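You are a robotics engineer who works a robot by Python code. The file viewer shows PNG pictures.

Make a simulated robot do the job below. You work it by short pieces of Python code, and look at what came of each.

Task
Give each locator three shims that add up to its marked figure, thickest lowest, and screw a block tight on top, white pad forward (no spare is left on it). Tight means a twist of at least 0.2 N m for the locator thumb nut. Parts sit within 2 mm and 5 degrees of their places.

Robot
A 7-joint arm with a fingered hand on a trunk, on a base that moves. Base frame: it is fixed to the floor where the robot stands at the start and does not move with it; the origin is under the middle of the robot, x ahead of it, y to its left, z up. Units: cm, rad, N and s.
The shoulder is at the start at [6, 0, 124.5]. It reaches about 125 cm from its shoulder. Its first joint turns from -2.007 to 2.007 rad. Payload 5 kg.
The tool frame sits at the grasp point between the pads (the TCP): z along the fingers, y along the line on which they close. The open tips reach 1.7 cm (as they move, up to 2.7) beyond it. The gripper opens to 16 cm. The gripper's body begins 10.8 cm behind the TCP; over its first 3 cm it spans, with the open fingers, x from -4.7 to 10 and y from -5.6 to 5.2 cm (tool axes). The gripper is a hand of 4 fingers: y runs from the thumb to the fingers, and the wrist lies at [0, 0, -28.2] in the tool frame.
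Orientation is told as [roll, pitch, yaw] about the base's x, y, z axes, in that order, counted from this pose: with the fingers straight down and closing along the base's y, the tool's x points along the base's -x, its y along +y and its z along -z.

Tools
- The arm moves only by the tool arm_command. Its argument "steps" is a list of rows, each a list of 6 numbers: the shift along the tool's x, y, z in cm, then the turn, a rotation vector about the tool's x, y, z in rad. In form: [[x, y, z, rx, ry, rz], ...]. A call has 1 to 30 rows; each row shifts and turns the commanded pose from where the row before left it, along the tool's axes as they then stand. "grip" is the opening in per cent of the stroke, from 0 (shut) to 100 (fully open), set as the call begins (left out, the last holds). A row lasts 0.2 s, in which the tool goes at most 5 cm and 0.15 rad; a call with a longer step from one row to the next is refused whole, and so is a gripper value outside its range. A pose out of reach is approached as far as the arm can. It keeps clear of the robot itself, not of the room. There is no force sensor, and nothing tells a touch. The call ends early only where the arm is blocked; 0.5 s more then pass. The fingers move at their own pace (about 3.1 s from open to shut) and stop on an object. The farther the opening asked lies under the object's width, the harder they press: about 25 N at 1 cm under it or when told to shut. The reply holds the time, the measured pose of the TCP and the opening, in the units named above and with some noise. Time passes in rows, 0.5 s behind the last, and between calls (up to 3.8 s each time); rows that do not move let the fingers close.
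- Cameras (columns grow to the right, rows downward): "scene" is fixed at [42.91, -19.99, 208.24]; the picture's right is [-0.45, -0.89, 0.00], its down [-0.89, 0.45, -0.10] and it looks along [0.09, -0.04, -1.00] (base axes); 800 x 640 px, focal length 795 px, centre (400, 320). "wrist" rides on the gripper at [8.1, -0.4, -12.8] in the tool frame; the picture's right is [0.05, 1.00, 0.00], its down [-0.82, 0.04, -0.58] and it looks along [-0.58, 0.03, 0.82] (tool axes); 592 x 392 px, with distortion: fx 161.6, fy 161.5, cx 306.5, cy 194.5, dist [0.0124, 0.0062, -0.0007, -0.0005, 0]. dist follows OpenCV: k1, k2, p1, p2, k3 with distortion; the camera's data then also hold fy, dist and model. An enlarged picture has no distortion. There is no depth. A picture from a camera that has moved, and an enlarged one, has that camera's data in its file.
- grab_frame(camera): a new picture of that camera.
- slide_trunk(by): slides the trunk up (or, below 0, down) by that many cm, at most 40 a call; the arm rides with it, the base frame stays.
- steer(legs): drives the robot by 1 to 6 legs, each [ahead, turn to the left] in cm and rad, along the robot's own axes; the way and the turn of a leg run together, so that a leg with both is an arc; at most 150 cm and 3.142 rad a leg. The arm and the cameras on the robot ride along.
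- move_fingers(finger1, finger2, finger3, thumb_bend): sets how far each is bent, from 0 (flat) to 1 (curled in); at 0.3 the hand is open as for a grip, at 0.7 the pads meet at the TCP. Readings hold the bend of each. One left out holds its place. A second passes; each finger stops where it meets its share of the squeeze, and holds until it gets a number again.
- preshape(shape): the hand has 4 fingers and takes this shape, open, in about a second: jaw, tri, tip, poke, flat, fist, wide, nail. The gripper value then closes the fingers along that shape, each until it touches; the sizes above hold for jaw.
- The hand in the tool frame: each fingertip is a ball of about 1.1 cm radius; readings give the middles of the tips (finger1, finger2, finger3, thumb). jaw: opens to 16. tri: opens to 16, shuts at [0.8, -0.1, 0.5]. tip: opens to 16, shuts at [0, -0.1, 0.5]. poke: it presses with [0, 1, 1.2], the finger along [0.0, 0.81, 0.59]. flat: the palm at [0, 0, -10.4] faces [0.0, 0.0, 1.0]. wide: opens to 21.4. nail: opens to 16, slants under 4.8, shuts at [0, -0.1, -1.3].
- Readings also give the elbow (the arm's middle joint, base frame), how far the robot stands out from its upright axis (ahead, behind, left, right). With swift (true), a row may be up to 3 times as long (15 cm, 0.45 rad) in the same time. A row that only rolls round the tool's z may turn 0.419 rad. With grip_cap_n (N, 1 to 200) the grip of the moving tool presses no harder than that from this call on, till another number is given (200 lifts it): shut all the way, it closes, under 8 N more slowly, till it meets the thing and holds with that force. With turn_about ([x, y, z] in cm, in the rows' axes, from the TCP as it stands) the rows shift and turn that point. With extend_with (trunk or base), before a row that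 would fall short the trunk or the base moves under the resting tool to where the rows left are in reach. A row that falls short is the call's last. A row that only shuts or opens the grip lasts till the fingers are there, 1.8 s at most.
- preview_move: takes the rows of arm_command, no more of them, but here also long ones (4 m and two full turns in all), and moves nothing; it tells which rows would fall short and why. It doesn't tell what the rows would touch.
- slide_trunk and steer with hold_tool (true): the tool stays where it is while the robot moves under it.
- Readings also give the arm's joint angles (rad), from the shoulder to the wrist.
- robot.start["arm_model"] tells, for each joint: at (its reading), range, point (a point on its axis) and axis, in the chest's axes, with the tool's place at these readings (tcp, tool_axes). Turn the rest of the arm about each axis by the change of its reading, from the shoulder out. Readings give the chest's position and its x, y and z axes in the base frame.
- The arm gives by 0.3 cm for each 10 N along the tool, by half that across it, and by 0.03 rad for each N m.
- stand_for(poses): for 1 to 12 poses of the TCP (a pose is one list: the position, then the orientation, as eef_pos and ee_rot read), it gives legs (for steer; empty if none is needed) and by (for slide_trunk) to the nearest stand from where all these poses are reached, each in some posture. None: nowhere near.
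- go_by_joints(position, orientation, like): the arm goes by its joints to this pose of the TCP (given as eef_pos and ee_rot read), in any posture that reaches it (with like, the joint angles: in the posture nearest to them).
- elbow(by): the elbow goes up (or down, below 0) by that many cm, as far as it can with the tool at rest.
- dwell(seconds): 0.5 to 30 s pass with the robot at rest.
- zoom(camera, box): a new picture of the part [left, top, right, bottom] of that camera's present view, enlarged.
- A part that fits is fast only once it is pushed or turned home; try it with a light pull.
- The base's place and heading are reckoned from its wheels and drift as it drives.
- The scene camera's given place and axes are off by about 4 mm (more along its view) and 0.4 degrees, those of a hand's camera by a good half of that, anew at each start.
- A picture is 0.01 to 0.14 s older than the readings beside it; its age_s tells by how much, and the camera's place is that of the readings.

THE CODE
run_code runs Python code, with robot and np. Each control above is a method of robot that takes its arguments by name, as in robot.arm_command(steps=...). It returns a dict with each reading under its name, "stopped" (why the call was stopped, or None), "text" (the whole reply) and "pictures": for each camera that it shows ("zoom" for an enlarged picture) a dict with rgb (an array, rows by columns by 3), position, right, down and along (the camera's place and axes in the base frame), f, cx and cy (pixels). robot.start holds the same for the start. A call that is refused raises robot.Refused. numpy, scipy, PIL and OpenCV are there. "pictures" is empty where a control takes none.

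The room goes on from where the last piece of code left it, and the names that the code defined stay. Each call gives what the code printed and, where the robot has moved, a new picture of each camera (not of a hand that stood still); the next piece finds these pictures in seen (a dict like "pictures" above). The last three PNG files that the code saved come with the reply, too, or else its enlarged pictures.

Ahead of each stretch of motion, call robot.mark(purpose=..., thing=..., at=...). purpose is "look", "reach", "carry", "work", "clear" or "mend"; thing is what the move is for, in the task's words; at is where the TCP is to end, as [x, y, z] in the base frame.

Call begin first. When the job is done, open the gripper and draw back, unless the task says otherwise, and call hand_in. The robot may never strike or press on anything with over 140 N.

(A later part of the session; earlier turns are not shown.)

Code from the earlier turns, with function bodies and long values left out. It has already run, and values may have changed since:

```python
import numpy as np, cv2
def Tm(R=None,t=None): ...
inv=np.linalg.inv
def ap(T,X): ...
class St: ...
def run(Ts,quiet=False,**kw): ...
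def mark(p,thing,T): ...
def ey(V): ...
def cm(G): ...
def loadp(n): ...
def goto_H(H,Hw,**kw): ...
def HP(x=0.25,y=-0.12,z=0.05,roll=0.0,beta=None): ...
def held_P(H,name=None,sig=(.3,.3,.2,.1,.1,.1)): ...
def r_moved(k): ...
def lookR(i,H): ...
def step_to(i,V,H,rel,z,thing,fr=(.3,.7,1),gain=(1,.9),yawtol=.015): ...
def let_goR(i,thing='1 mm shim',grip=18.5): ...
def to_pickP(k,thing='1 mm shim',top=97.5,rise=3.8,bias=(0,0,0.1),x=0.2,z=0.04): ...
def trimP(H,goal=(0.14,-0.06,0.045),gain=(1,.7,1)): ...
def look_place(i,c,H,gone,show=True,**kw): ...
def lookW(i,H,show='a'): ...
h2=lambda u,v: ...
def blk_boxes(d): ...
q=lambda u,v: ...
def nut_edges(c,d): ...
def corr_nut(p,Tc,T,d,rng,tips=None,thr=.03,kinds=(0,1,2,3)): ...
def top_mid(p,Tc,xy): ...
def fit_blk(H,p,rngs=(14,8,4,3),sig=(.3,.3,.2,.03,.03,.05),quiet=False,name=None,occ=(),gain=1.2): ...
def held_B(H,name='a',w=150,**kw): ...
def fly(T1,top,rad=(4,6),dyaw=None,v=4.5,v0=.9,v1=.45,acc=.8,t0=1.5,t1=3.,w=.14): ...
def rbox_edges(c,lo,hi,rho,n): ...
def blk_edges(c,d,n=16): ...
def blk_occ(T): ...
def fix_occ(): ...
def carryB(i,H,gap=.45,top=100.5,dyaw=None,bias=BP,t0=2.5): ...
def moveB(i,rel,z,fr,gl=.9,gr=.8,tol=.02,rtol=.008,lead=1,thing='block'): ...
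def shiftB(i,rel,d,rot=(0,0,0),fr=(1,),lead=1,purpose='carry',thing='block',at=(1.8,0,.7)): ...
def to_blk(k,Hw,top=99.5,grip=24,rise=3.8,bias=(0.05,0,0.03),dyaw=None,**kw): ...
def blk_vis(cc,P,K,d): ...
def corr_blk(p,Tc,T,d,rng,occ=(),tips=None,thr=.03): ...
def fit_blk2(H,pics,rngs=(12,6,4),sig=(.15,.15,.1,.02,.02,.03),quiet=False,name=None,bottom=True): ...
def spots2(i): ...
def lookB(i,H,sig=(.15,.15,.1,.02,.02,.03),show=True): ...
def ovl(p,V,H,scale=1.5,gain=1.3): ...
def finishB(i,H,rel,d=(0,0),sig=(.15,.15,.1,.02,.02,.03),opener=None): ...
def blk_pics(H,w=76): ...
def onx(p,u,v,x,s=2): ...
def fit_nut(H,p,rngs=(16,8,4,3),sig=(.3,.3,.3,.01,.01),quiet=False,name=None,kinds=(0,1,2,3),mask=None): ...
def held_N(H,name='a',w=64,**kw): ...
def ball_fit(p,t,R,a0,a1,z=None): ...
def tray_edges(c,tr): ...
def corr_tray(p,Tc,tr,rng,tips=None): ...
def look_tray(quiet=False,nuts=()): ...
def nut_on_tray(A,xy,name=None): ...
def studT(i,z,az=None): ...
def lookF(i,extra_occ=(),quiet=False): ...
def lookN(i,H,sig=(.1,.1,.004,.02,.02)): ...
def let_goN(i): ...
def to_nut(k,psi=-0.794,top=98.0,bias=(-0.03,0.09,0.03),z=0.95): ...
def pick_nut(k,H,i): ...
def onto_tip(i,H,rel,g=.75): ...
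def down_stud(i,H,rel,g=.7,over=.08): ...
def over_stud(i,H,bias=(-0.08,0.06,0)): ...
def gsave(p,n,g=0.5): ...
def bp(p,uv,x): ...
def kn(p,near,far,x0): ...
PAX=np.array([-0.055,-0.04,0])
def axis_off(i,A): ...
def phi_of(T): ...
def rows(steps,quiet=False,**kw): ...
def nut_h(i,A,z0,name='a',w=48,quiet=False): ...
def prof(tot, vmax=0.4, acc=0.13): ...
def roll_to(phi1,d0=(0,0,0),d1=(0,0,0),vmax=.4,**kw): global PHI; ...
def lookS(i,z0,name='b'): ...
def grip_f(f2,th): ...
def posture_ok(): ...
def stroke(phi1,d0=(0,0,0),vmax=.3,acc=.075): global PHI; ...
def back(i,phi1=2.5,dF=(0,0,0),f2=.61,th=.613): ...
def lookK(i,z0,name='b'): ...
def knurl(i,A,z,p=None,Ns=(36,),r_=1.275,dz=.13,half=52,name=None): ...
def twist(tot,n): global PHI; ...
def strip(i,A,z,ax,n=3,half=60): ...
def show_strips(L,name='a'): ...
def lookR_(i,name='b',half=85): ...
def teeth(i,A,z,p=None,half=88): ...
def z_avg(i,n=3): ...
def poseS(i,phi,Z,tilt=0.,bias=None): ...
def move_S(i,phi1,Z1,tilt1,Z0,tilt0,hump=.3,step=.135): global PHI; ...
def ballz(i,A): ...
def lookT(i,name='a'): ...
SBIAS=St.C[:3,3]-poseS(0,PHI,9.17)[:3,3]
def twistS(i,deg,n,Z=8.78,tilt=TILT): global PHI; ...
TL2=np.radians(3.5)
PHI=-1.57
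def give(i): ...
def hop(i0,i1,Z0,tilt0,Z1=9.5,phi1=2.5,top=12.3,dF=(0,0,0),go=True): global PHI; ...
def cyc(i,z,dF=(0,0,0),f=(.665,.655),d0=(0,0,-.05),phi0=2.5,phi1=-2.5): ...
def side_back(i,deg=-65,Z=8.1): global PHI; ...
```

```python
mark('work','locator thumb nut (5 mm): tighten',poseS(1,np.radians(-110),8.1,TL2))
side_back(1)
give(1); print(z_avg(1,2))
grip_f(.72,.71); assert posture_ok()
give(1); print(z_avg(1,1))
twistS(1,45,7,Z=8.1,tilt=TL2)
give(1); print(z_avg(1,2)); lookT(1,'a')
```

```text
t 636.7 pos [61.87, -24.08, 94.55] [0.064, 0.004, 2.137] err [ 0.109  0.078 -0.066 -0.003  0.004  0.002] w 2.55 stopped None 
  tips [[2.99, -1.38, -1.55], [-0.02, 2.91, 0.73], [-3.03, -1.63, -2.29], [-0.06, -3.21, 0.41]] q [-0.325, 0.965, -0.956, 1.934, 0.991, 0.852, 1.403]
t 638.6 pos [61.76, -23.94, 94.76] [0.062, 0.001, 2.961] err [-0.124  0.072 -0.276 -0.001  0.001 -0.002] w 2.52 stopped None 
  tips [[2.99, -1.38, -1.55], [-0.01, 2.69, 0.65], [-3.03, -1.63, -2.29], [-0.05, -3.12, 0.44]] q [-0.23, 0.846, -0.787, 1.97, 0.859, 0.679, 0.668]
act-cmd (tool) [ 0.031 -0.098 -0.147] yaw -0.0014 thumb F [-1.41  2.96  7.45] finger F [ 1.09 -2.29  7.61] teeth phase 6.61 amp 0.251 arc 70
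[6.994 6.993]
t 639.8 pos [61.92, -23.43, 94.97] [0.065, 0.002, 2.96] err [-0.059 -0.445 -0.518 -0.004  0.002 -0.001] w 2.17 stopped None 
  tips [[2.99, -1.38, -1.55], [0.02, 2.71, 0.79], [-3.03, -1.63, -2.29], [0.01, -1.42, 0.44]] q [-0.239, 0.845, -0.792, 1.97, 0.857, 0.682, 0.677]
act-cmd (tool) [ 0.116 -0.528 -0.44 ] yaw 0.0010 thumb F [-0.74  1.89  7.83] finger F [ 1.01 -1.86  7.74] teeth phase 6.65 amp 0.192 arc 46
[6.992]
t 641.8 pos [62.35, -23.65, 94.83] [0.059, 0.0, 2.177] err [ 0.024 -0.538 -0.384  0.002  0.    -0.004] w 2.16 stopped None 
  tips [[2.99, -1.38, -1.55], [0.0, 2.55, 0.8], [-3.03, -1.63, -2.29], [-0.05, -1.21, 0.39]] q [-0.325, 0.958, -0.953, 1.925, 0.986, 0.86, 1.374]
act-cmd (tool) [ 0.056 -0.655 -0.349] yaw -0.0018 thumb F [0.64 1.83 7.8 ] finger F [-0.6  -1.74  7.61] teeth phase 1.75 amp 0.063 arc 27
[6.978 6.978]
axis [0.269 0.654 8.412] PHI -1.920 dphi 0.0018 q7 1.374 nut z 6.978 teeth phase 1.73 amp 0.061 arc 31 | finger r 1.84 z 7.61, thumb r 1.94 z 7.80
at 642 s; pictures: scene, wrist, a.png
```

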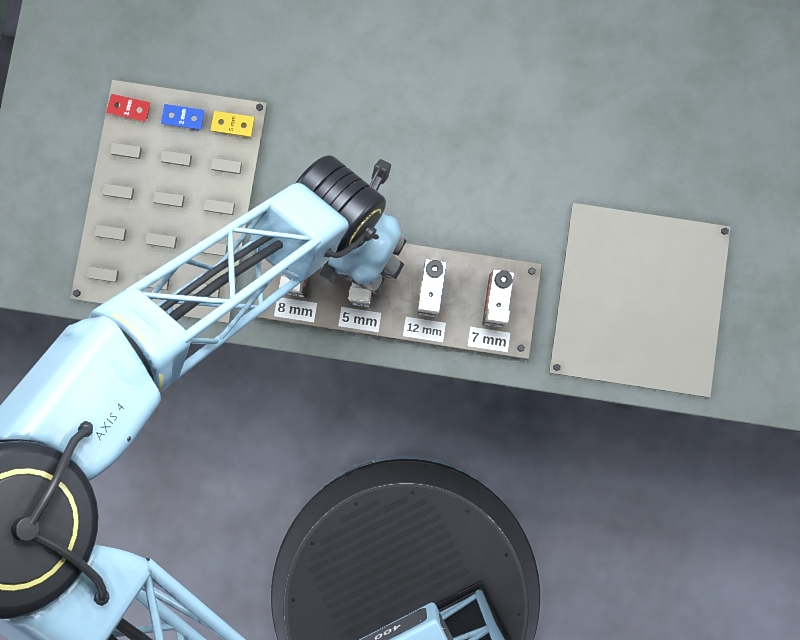

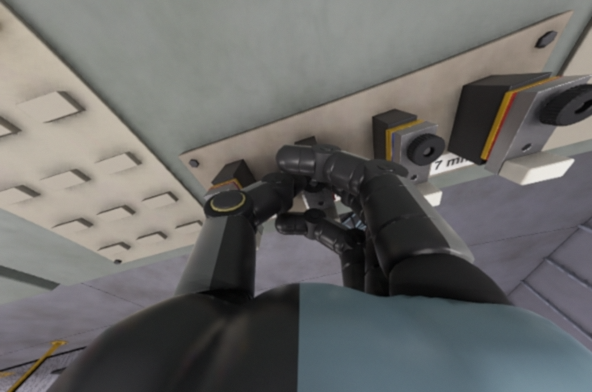

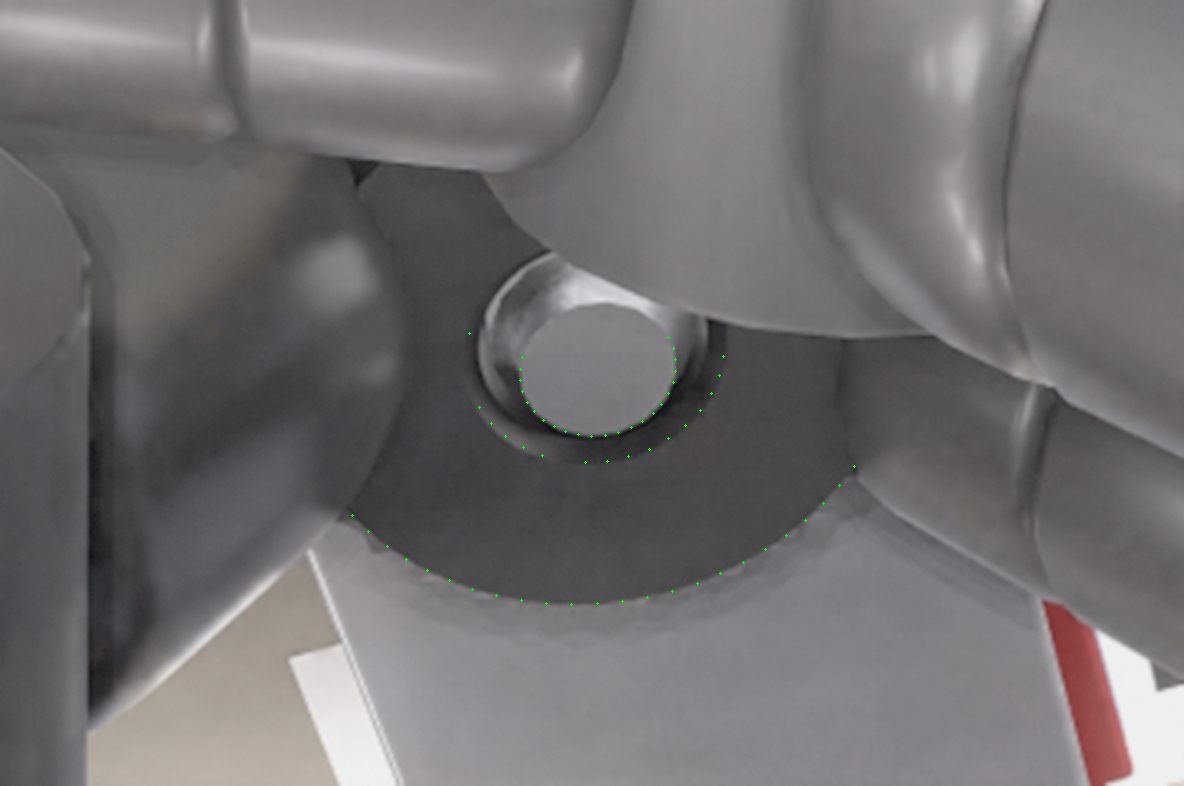

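```python
print(St.r['t'],PHI,St.r['bend'],St.r['eef_pos'])
give(1); print(z_avg(1,2))
```

```text
641.8 -1.9198621771937625 [0.83, 0.62, 0.86, 0.7] [62.35, -23.65, 94.83]
act-cmd (tool) [ 0.056 -0.655 -0.349] yaw -0.0018 thumb F [0.64 1.83 7.8 ] finger F [-0.6  -1.74  7.61] teeth phase 1.74 amp 0.057 arc 31
[6.978 6.979]
at 642 s; pictures: a.png
```

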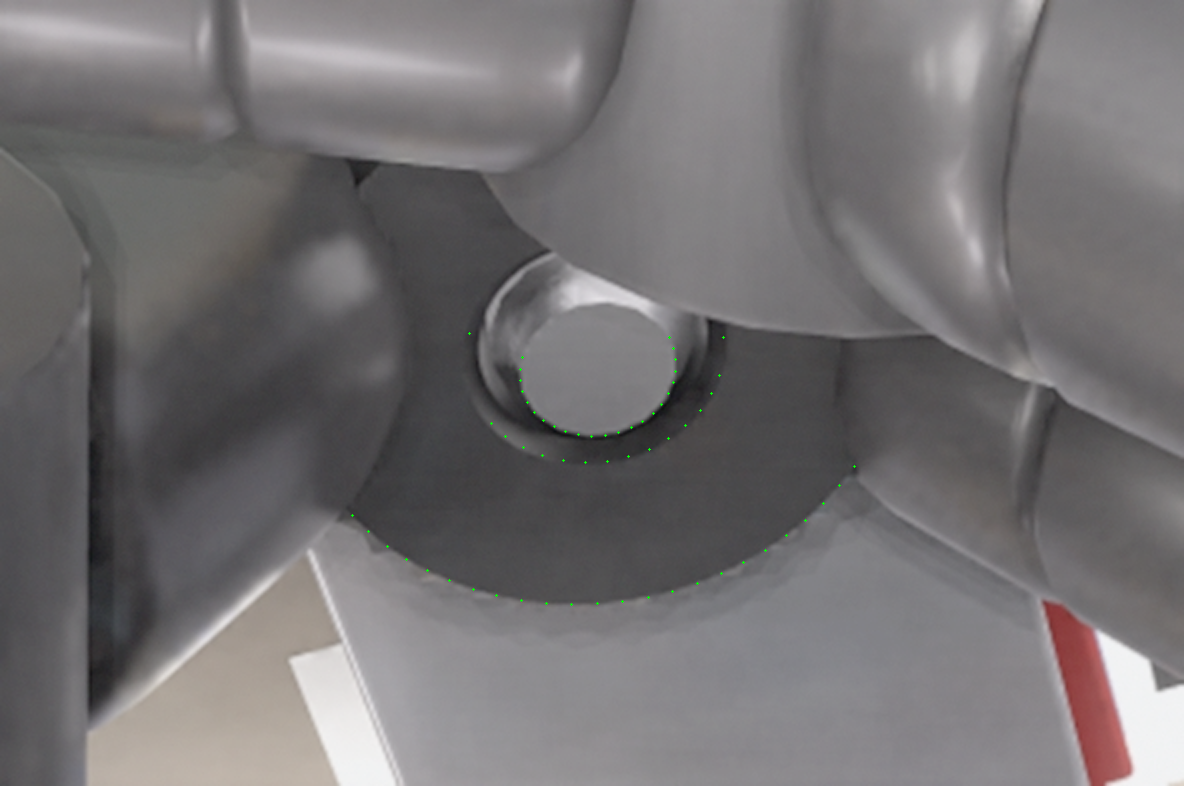

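```python
mark('work','locator thumb nut (5 mm): tighten',poseS(1,np.radians(-110),8.1,TL2))
side_back(1)
give(1); print(z_avg(1,3))
```

```text
t 643.1 pos [61.85, -24.02, 94.56] [0.063, -0.003, 2.168] err [ 0.046  0.066 -0.076 -0.002 -0.003  0.005] w 2.54 stopped None 
  tips [[2.99, -1.38, -1.55], [0.04, 2.79, 0.69], [-3.03, -1.63, -2.29], [0.0, -3.11, 0.43]] q [-0.319, 0.963, -0.953, 1.93, 0.986, 0.857, 1.372]
t 644.9 pos [61.94, -23.93, 94.48] [0.065, -0.006, 2.961] err [ 0.051  0.013  0.    -0.004 -0.006 -0.003] w 2.49 stopped None 
  tips [[2.99, -1.38, -1.55], [0.04, 2.79, 0.69], [-3.03, -1.63, -2.29], [0.0, -3.11, 0.43]] q [-0.232, 0.85, -0.791, 1.967, 0.853, 0.684, 0.674]
act-cmd (tool) [ 0.059 -0.079  0.022] yaw -0.0006 thumb F [-1.32  2.96  7.29] finger F [ 1.21 -2.38  7.42] teeth phase 2.06 amp 0.226 arc 76
[6.98 6.98 6.98]
at 645 s; pictures: scene, wrist, a.png
```

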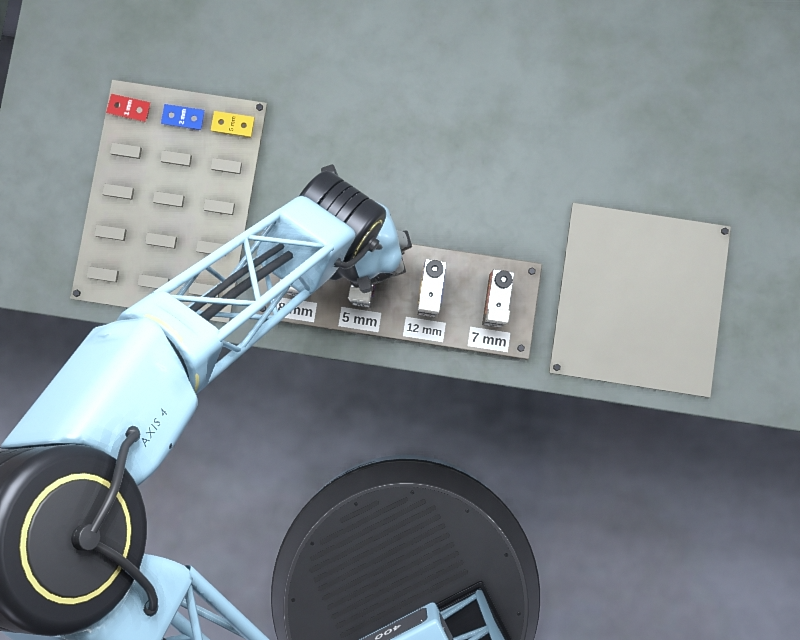

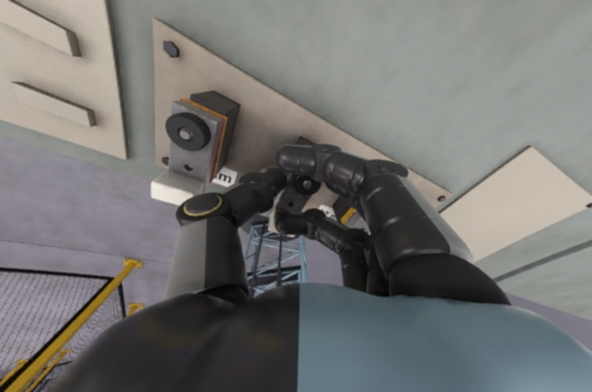

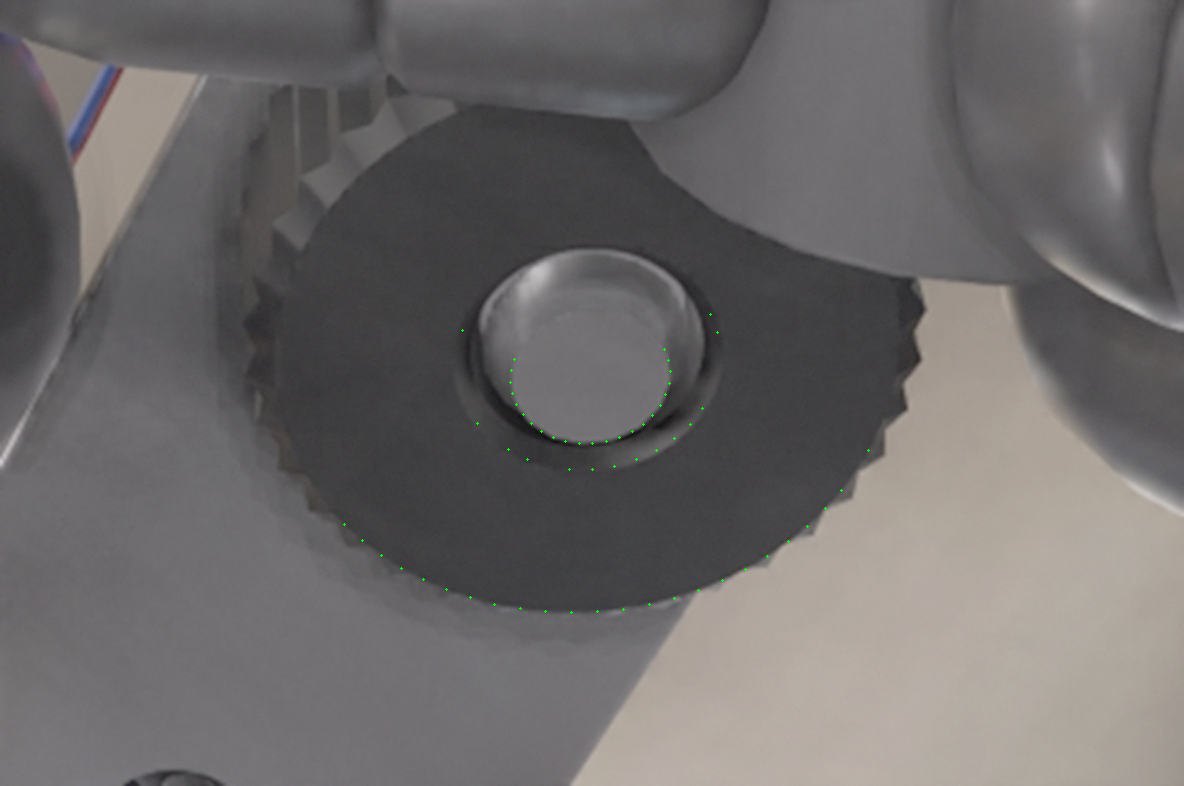

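```python
grip_f(.72,.71); assert posture_ok()
give(1); print(z_avg(1,1))
twistS(1,45,7,Z=8.1,tilt=TL2)
give(1); print(z_avg(1,2))
grip_f(.61,.613); assert posture_ok()
give(1); print(z_avg(1,2))
```

```text
t 646.0 pos [62.06, -23.83, 94.89] [0.063, -0.003, 2.959] err [ 0.151 -0.082 -0.416 -0.002 -0.003 -0.   ] w 2.28 stopped None 
  tips [[2.99, -1.38, -1.55], [0.02, 2.28, 0.79], [-3.03, -1.63, -2.29], [-0.03, -1.69, 0.62]] q [-0.234, 0.845, -0.792, 1.963, 0.852, 0.691, 0.679]
act-cmd (tool) [ 0.2   -0.256 -0.332] yaw 0.0015 thumb F [-0.7   1.9   7.54] finger F [ 1.02 -1.69  7.62] teeth phase 7.08 amp 0.157 arc 43
[6.979]
t 647.7 pos [61.94, -23.69, 94.91] [0.057, 0.001, 2.183] err [-0.175 -0.173 -0.442  0.004  0.002 -0.009] w 2.34 stopped None 
  tips [[2.99, -1.38, -1.55], [0.02, 2.28, 0.79], [-3.03, -1.63, -2.29], [-0.03, -1.58, 0.71]] q [-0.326, 0.956, -0.956, 1.934, 0.991, 0.855, 1.358]
act-cmd (tool) [-0.09  -0.266 -0.433] yaw -0.0088 thumb F [0.5  1.85 7.57] finger F [-0.74 -1.8   7.7 ] teeth phase 1.72 amp 0.080 arc 36
[6.971 6.97 ]
t 649.0 pos [61.94, -23.96, 94.65] [0.061, 0.002, 2.176] err [ 0.047 -0.036 -0.173  0.     0.002 -0.002] w 2.61 stopped None 
  tips [[2.99, -1.38, -1.55], [0.02, 2.66, 0.55], [-3.03, -1.63, -2.29], [0.05, -3.15, 0.4]] q [-0.325, 0.962, -0.955, 1.936, 0.993, 0.852, 1.361]
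act-cmd (tool) [ 0.007 -0.035 -0.091] yaw -0.0012 thumb F [1.13 3.04 7.45] finger F [-0.88 -2.41  7.65] teeth phase 1.97 amp 0.134 arc 91
[6.973 6.972]
at 649 s; pictures: scene, wrist, a.png
```

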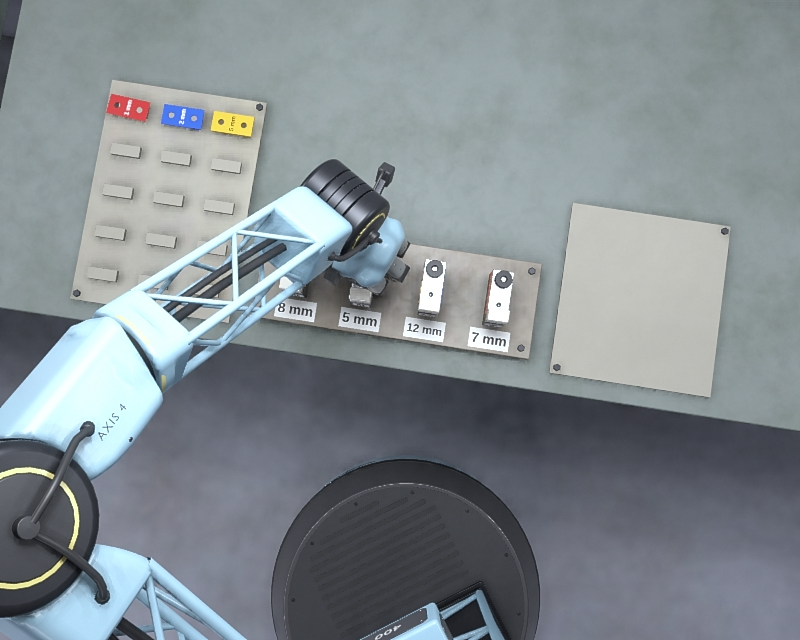

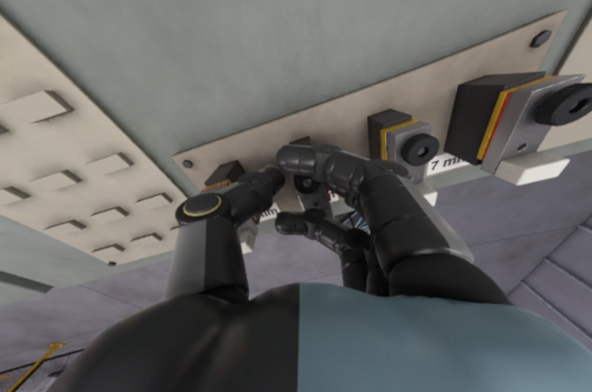

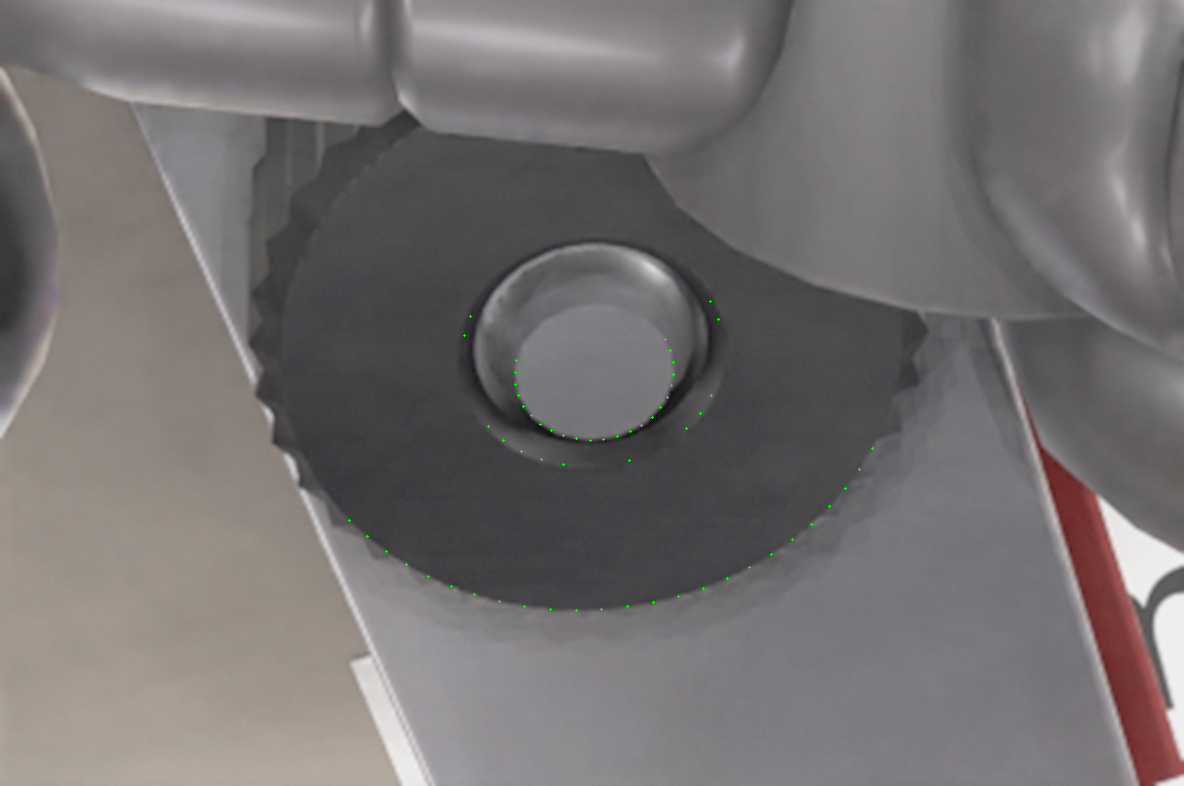

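```python
twistS(1,np.degrees(PHI)+65,7,Z=8.1,tilt=TL2)
give(1); print(z_avg(1,2))
grip_f(.72,.71); assert posture_ok()
give(1); print(z_avg(1,1))
twistS(1,45,6,Z=8.1,tilt=TL2)
give(1); print(z_avg(1,2))
```

```text
t 651.0 pos [61.89, -23.85, 94.62] [0.064, 0.0, 2.956] err [-0.013 -0.048 -0.144 -0.003 -0.     0.003] w 2.57 stopped None 
  tips [[2.99, -1.38, -1.55], [0.02, 2.66, 0.55], [-3.03, -1.63, -2.29], [0.05, -3.15, 0.4]] q [-0.236, 0.85, -0.796, 1.97, 0.867, 0.684, 0.665]
act-cmd (tool) [ 0.076 -0.127 -0.074] yaw 0.0026 thumb F [-1.29  3.08  7.42] finger F [ 1.12 -2.2   7.64] teeth phase 2.20 amp 0.257 arc 73
[6.976 6.976]
t 652.0 pos [61.92, -23.55, 94.89] [0.061, 0.001, 2.955] err [-0.038 -0.332 -0.431  0.     0.001  0.004] w 2.42 stopped None 
  tips [[2.99, -1.38, -1.55], [-0.06, 2.5, 0.78], [-3.03, -1.63, -2.29], [-0.08, -2.13, 0.73]] q [-0.239, 0.846, -0.798, 1.97, 0.866, 0.689, 0.67]
act-cmd (tool) [ 0.065 -0.372 -0.386] yaw 0.0054 thumb F [-1.09  2.32  7.46] finger F [ 0.86 -1.87  7.69] teeth phase 2.28 amp 0.204 arc 44
[6.972]
t 653.7 pos [61.95, -23.71, 94.95] [0.054, 0.001, 2.18] err [-0.153 -0.168 -0.481  0.007  0.001 -0.006] w 2.29 stopped None 
  tips [[2.99, -1.38, -1.55], [0.03, 2.41, 0.74], [-3.03, -1.63, -2.29], [0.03, -1.93, 0.71]] q [-0.321, 0.951, -0.949, 1.936, 0.986, 0.852, 1.361]
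act-cmd (tool) [-0.158 -0.262 -0.442] yaw -0.0086 thumb F [0.61 2.18 7.57] finger F [-0.84 -1.9   7.76] teeth phase 1.14 amp 0.083 arc 42
[6.971 6.971]
at 654 s; pictures: scene, wrist, a.png
```

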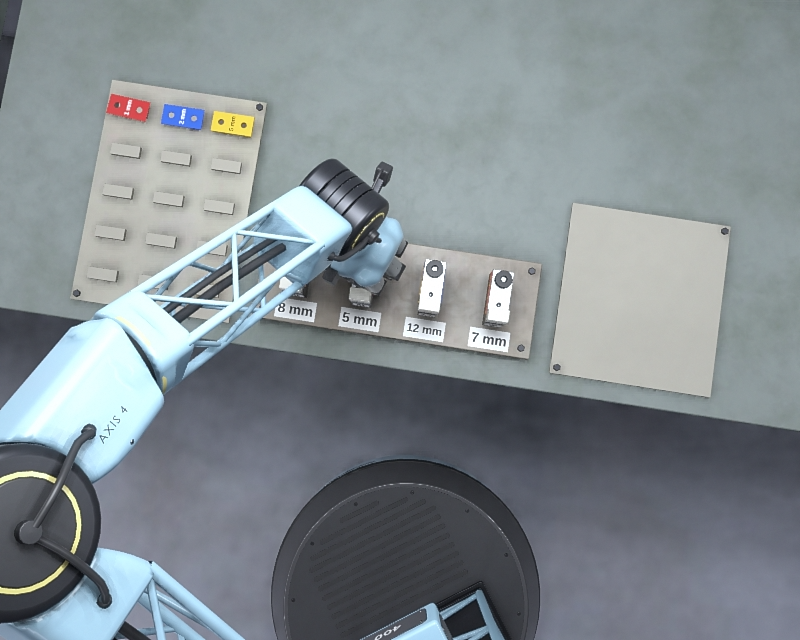

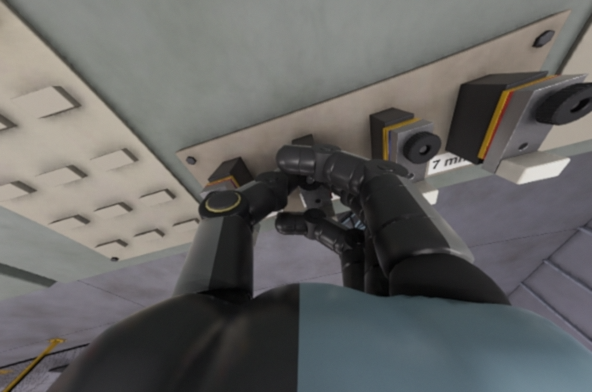

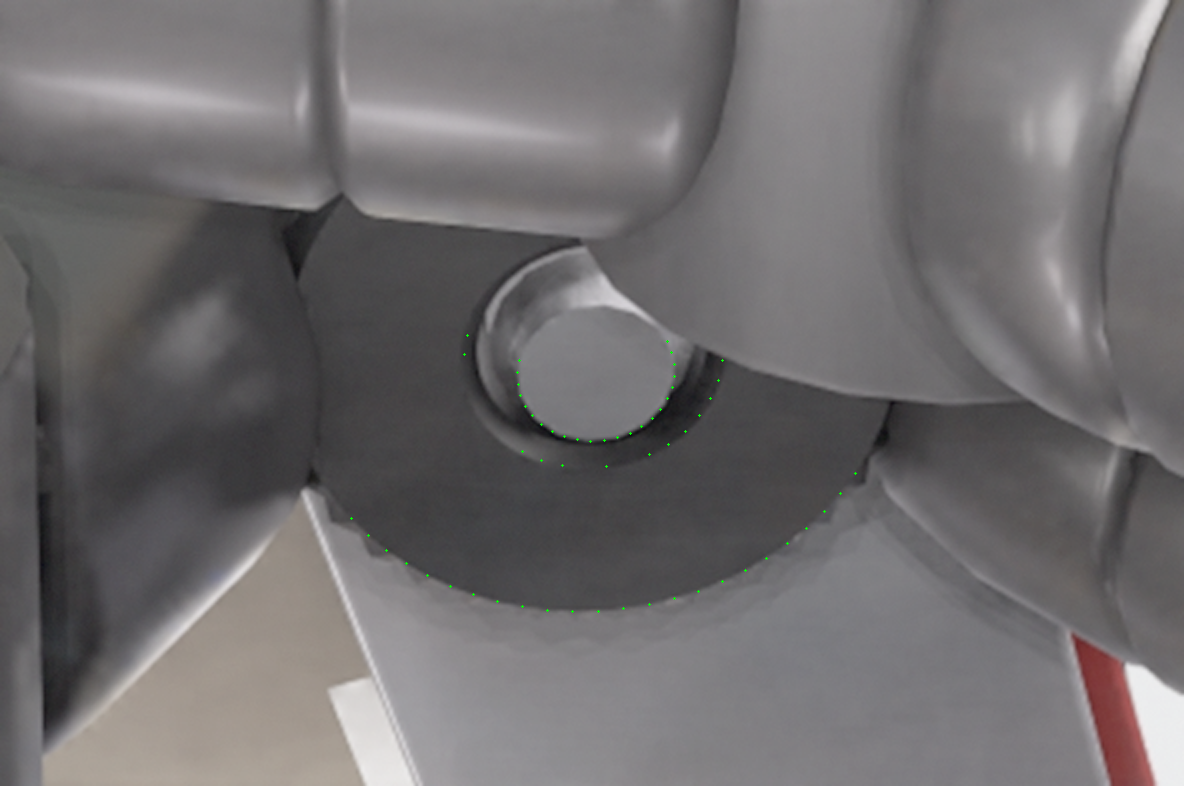

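```python
grip_f(.61,.613); assert posture_ok()
move_S(1,np.radians(-65),8.32,TL2,8.1,TL2,hump=0.)
give(1); print(z_avg(1,2))
grip_f(.72,.71); assert posture_ok()
e,q=give(1); print(z_avg(1,1))
```

```text
t 654.9 pos [61.84, -23.87, 94.65] [0.063, 0.002, 2.172] err [-0.083 -0.005 -0.171 -0.002  0.002  0.002] w 2.62 stopped None 
  tips [[2.99, -1.38, -1.55], [0.04, 2.8, 0.79], [-3.03, -1.63, -2.29], [0.0, -3.28, 0.35]] q [-0.323, 0.96, -0.949, 1.936, 0.988, 0.846, 1.372]
t 656.6 pos [61.76, -23.94, 94.87] [0.066, 0.001, 2.956] err [-0.124  0.065 -0.167 -0.005  0.001  0.003] w 2.53 stopped None 
  tips [[2.99, -1.38, -1.55], [0.04, 2.8, 0.79], [-3.03, -1.63, -2.29], [-0.03, -3.17, 0.35]] q [-0.243, 0.853, -0.806, 1.969, 0.873, 0.689, 0.661]
act-cmd (tool) [ 0.097  0.053 -0.102] yaw 0.0059 thumb F [-1.27  2.92  7.72] finger F [ 1.29 -2.49  7.67] teeth phase 1.78 amp 0.256 arc 70
[6.975 6.975]
t 657.9 pos [61.94, -23.54, 95.01] [0.067, 0.003, 2.953] err [-0.02  -0.351 -0.332 -0.006  0.003  0.006] w 2.2 stopped None 
  tips [[2.99, -1.38, -1.55], [-0.02, 2.59, 0.9], [-3.03, -1.63, -2.29], [-0.03, -1.58, 0.51]] q [-0.25, 0.85, -0.81, 1.97, 0.873, 0.693, 0.67]
act-cmd (tool) [ 0.119 -0.462 -0.304] yaw 0.0061 thumb F [-0.8   1.95  7.83] finger F [ 0.95 -1.85  7.71] teeth phase 1.73 amp 0.186 arc 42
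[6.971]
at 658 s; pictures: scene, wrist, a.png
```

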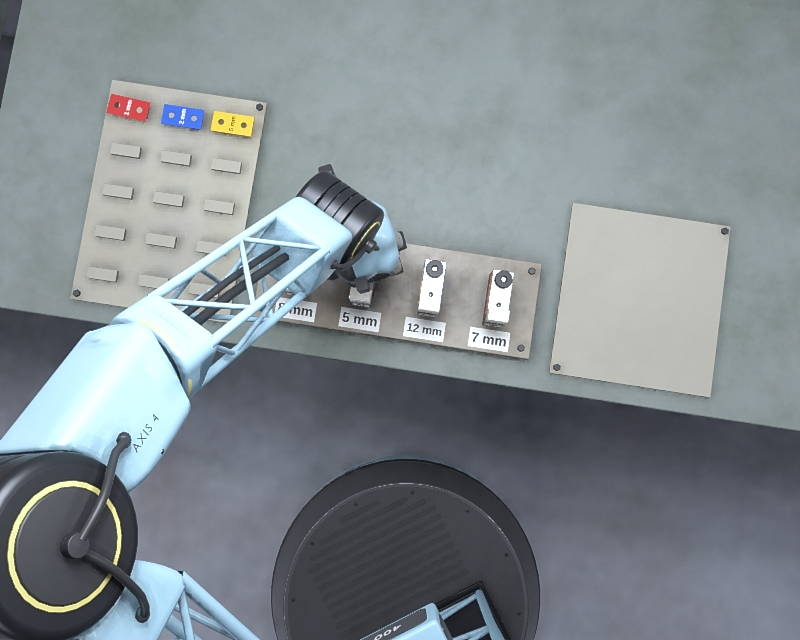

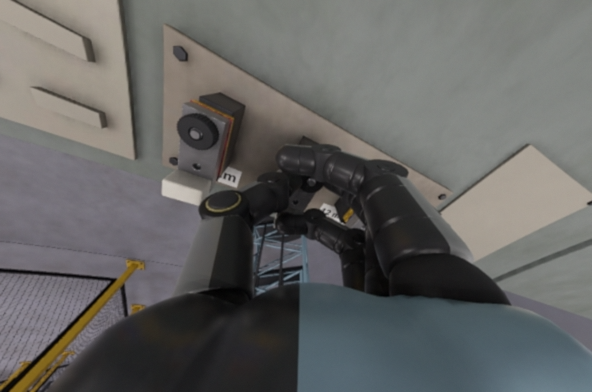

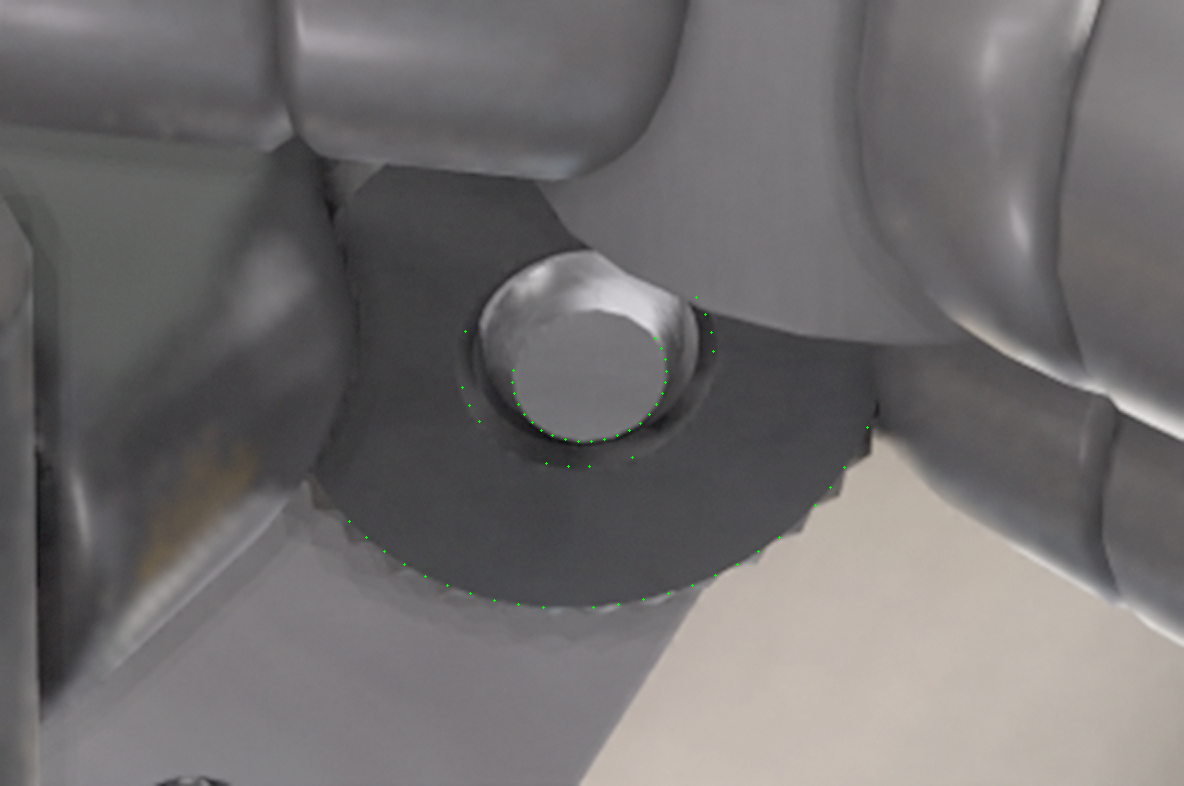

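```python
def twistP(i,deg,n,Z0,Z1,push,tilt=TL2):
    """clockwise twist; the thumb leans on the rim by 'push' cm more"""
    global PHI
    w=np.r_[.4,.8,np.ones(n-3),.6]; u=np.cumsum(w)/w.sum(); ph=PHI-np.radians(deg)*u; s=np.clip(np.arange(1,n+1)/2.,0,1)
    run([poseS(i,p_,Z0+(Z1-Z0)*b,tilt)@Tm(t=[0,push*a,0]) for p_,a,b in zip(ph,s,u)]); PHI=ph[-1]
twistP(1,43,7,8.32,8.2,.3)
e,q=give(1); print(z_avg(1,2),St.r['width'])
```

```text
t 659.9 pos [61.92, -23.82, 95.06] [0.056, -0.002, 2.21] err [-0.075 -0.381 -0.486  0.005 -0.002 -0.002] w 2.25 stopped None 
  tips [[2.99, -1.38, -1.55], [0.0, 2.17, 0.84], [-3.03, -1.63, -2.29], [0.0, -1.8, 0.56]] q [-0.325, 0.951, -0.956, 1.934, 0.984, 0.857, 1.332]
act-cmd (tool) [ 0.014 -0.468 -0.38 ] yaw -0.0005 thumb F [0.61 1.94 7.76] finger F [-0.61 -1.84  7.7 ] teeth phase 8.23 amp 0.040 arc 43
[6.964 6.964] 2.25
at 660 s; pictures: scene, wrist, a.png
```

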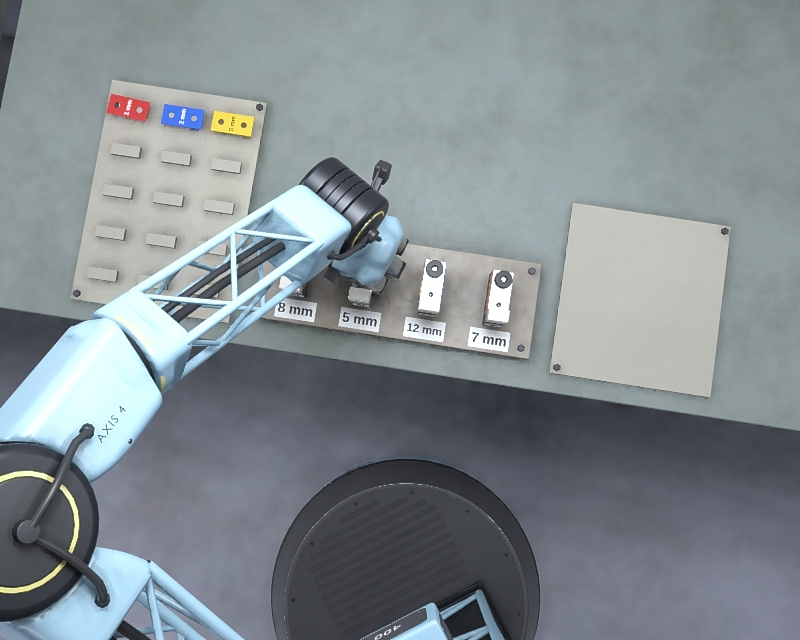

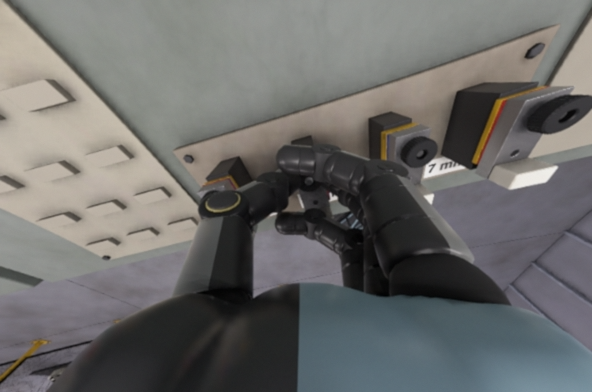

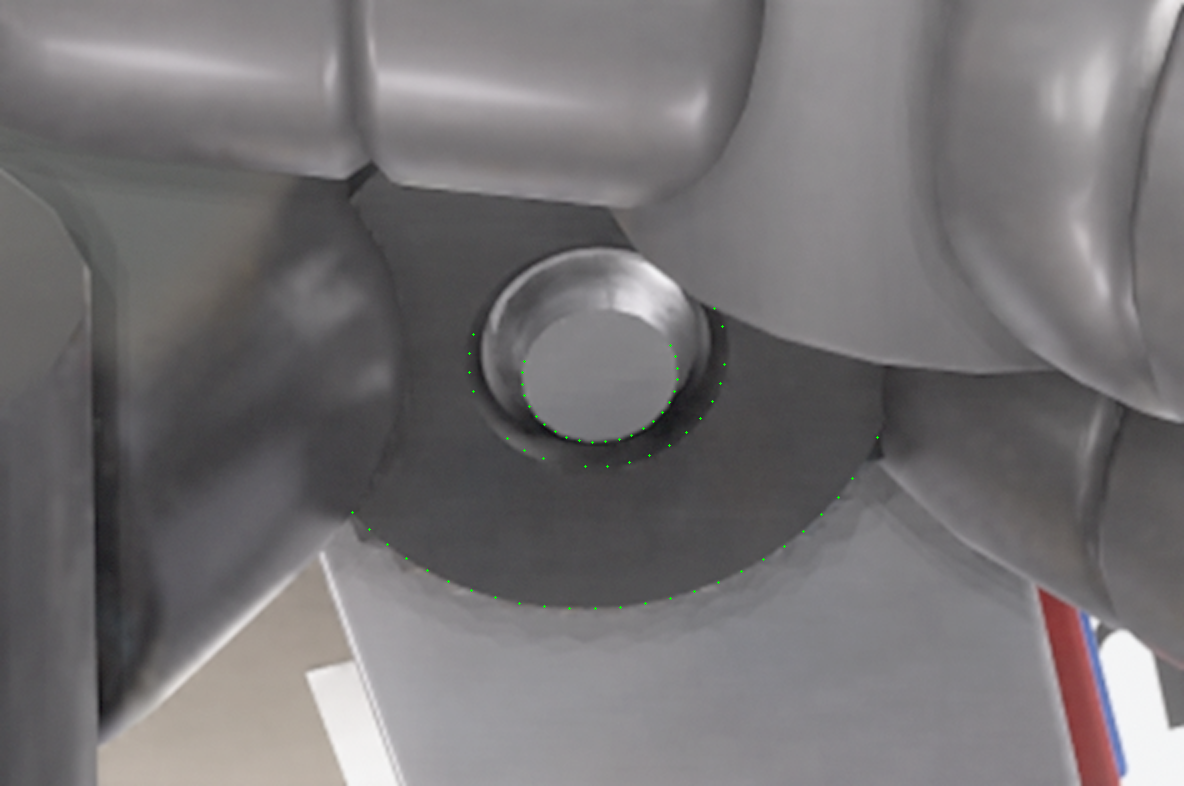

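```python
def side_back2(i,Z1=8.32,deg=-65):
    grip_f(.61,.613); assert posture_ok()
    Z0=ap(inv(studT(i,0))@Tm(t=-SBIAS)@St.C,PAX+[0,0,.8])[2]+.8
    move_S(i,np.radians(deg),Z1,TL2,Z0,TL2,hump=0.)
side_back2(1)
give(1); print(z_avg(1,3))
```

```text
t 661.1 pos [61.49, -24.01, 94.78] [0.061, -0.004, 2.207] err [-0.178  0.06  -0.179  0.    -0.004  0.001] w 2.56 stopped None 
  tips [[2.99, -1.38, -1.55], [0.02, 2.77, 0.71], [-3.03, -1.63, -2.29], [-0.04, -3.27, 0.4]] q [-0.321, 0.956, -0.956, 1.937, 0.984, 0.853, 1.332]
t 663.0 pos [62.0, -23.77, 94.78] [0.063, -0.005, 2.958] err [ 0.081 -0.151 -0.09  -0.002 -0.005  0.001] w 2.5 stopped None 
  tips [[2.99, -1.38, -1.55], [0.06, 2.82, 0.61], [-3.03, -1.63, -2.29], [0.0, -3.14, 0.39]] q [-0.237, 0.85, -0.799, 1.965, 0.86, 0.695, 0.67]
act-cmd (tool) [ 0.107 -0.185  0.01 ] yaw 0.0002 thumb F [-1.34  3.11  7.57] finger F [ 1.24 -2.27  7.71] teeth phase 0.44 amp 0.270 arc 72
[6.977 6.976 6.976]
at 663 s; pictures: scene, wrist, a.png
```

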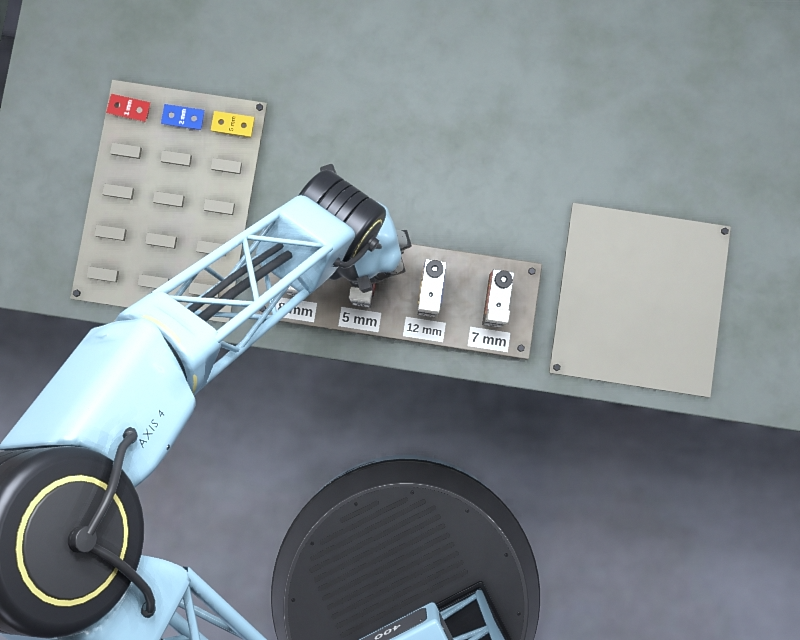

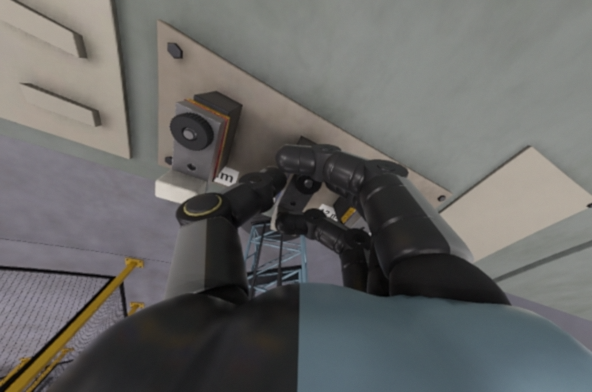

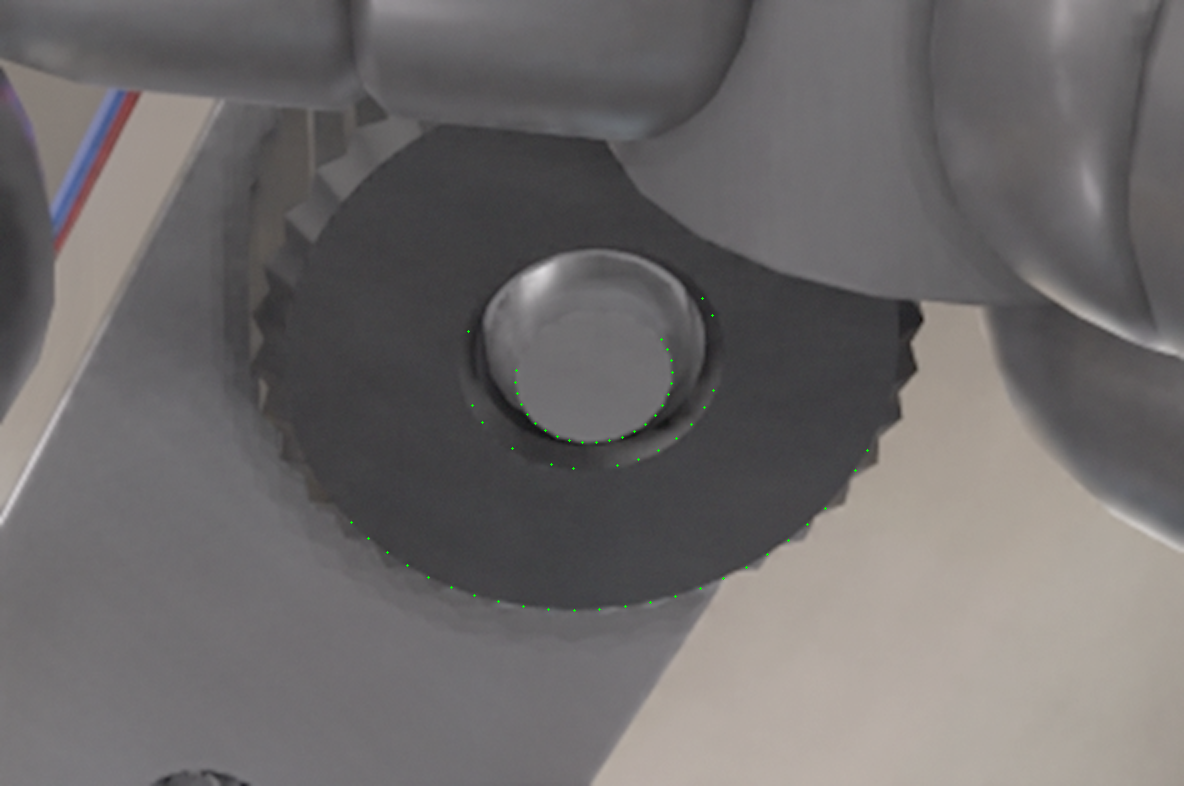

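```python
def snap(i,deg,Z0,Z1,push,w=(1,1),tilt=TL2):
    global PHI
    u=np.cumsum(w)/np.sum(w); ph=PHI-np.radians(deg)*u
    run([poseS(i,p_,Z0+(Z1-Z0)*b,tilt)@Tm(t=[0,push,0]) for p_,b in zip(ph,u)],swift=True); PHI=ph[-1]
grip_f(.72,.71); assert posture_ok()
e,q=give(1)
snap(1,45,8.32,8.22,.1)
e,q=give(1); print(z_avg(1,1),St.r['width'])
grip_f(.61,.613); assert posture_ok()
give(1); print(z_avg(1,3))
```

```text
t 664.3 pos [62.01, -23.47, 95.07] [0.068, -0.004, 2.961] err [ 0.036 -0.429 -0.397 -0.007 -0.004 -0.002] w 2.18 stopped None 
  tips [[2.99, -1.38, -1.55], [0.01, 2.47, 0.83], [-3.03, -1.63, -2.29], [0.0, -1.29, 0.35]] q [-0.251, 0.848, -0.806, 1.967, 0.857, 0.695, 0.681]
act-cmd (tool) [ 0.137 -0.569 -0.28 ] yaw -0.0002 thumb F [-0.7   1.81  7.98] finger F [ 0.91 -1.62  7.75] teeth phase 7.58 amp 0.178 arc 40
t 665.4 pos [61.98, -23.12, 95.01] [0.06, -0.001, 2.181] err [-0.622 -0.63  -0.443  0.001 -0.001 -0.008] w 2.11 stopped None 
  tips [[2.99, -1.38, -1.55], [-0.01, 2.54, 0.9], [-3.03, -1.63, -2.29], [0.0, -1.29, 0.35]] q [-0.335, 0.963, -0.963, 1.934, 0.995, 0.864, 1.363]
act-cmd (tool) [-0.403 -0.684 -0.376] yaw -0.0088 thumb F [0.25 1.99 7.99] finger F [-1.05 -1.64  7.66] teeth phase 2.85 amp 0.040 arc 31
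[6.965] 2.11
t 666.8 pos [61.74, -24.03, 94.7] [0.063, -0.001, 2.17] err [-0.008  0.064 -0.091 -0.002 -0.001  0.003] w 2.54 stopped None 
  tips [[2.99, -1.38, -1.55], [0.02, 2.87, 0.66], [-3.03, -1.63, -2.29], [-0.03, -3.04, 0.37]] q [-0.326, 0.967, -0.963, 1.936, 0.998, 0.86, 1.363]
act-cmd (tool) [ 0.013 -0.052 -0.059] yaw 0.0047 thumb F [1.01 2.87 7.58] finger F [-0.99 -2.69  7.65] teeth phase 2.27 amp 0.126 arc 82
[6.974 6.974 6.974]
at 667 s; pictures: scene, wrist, a.png
```

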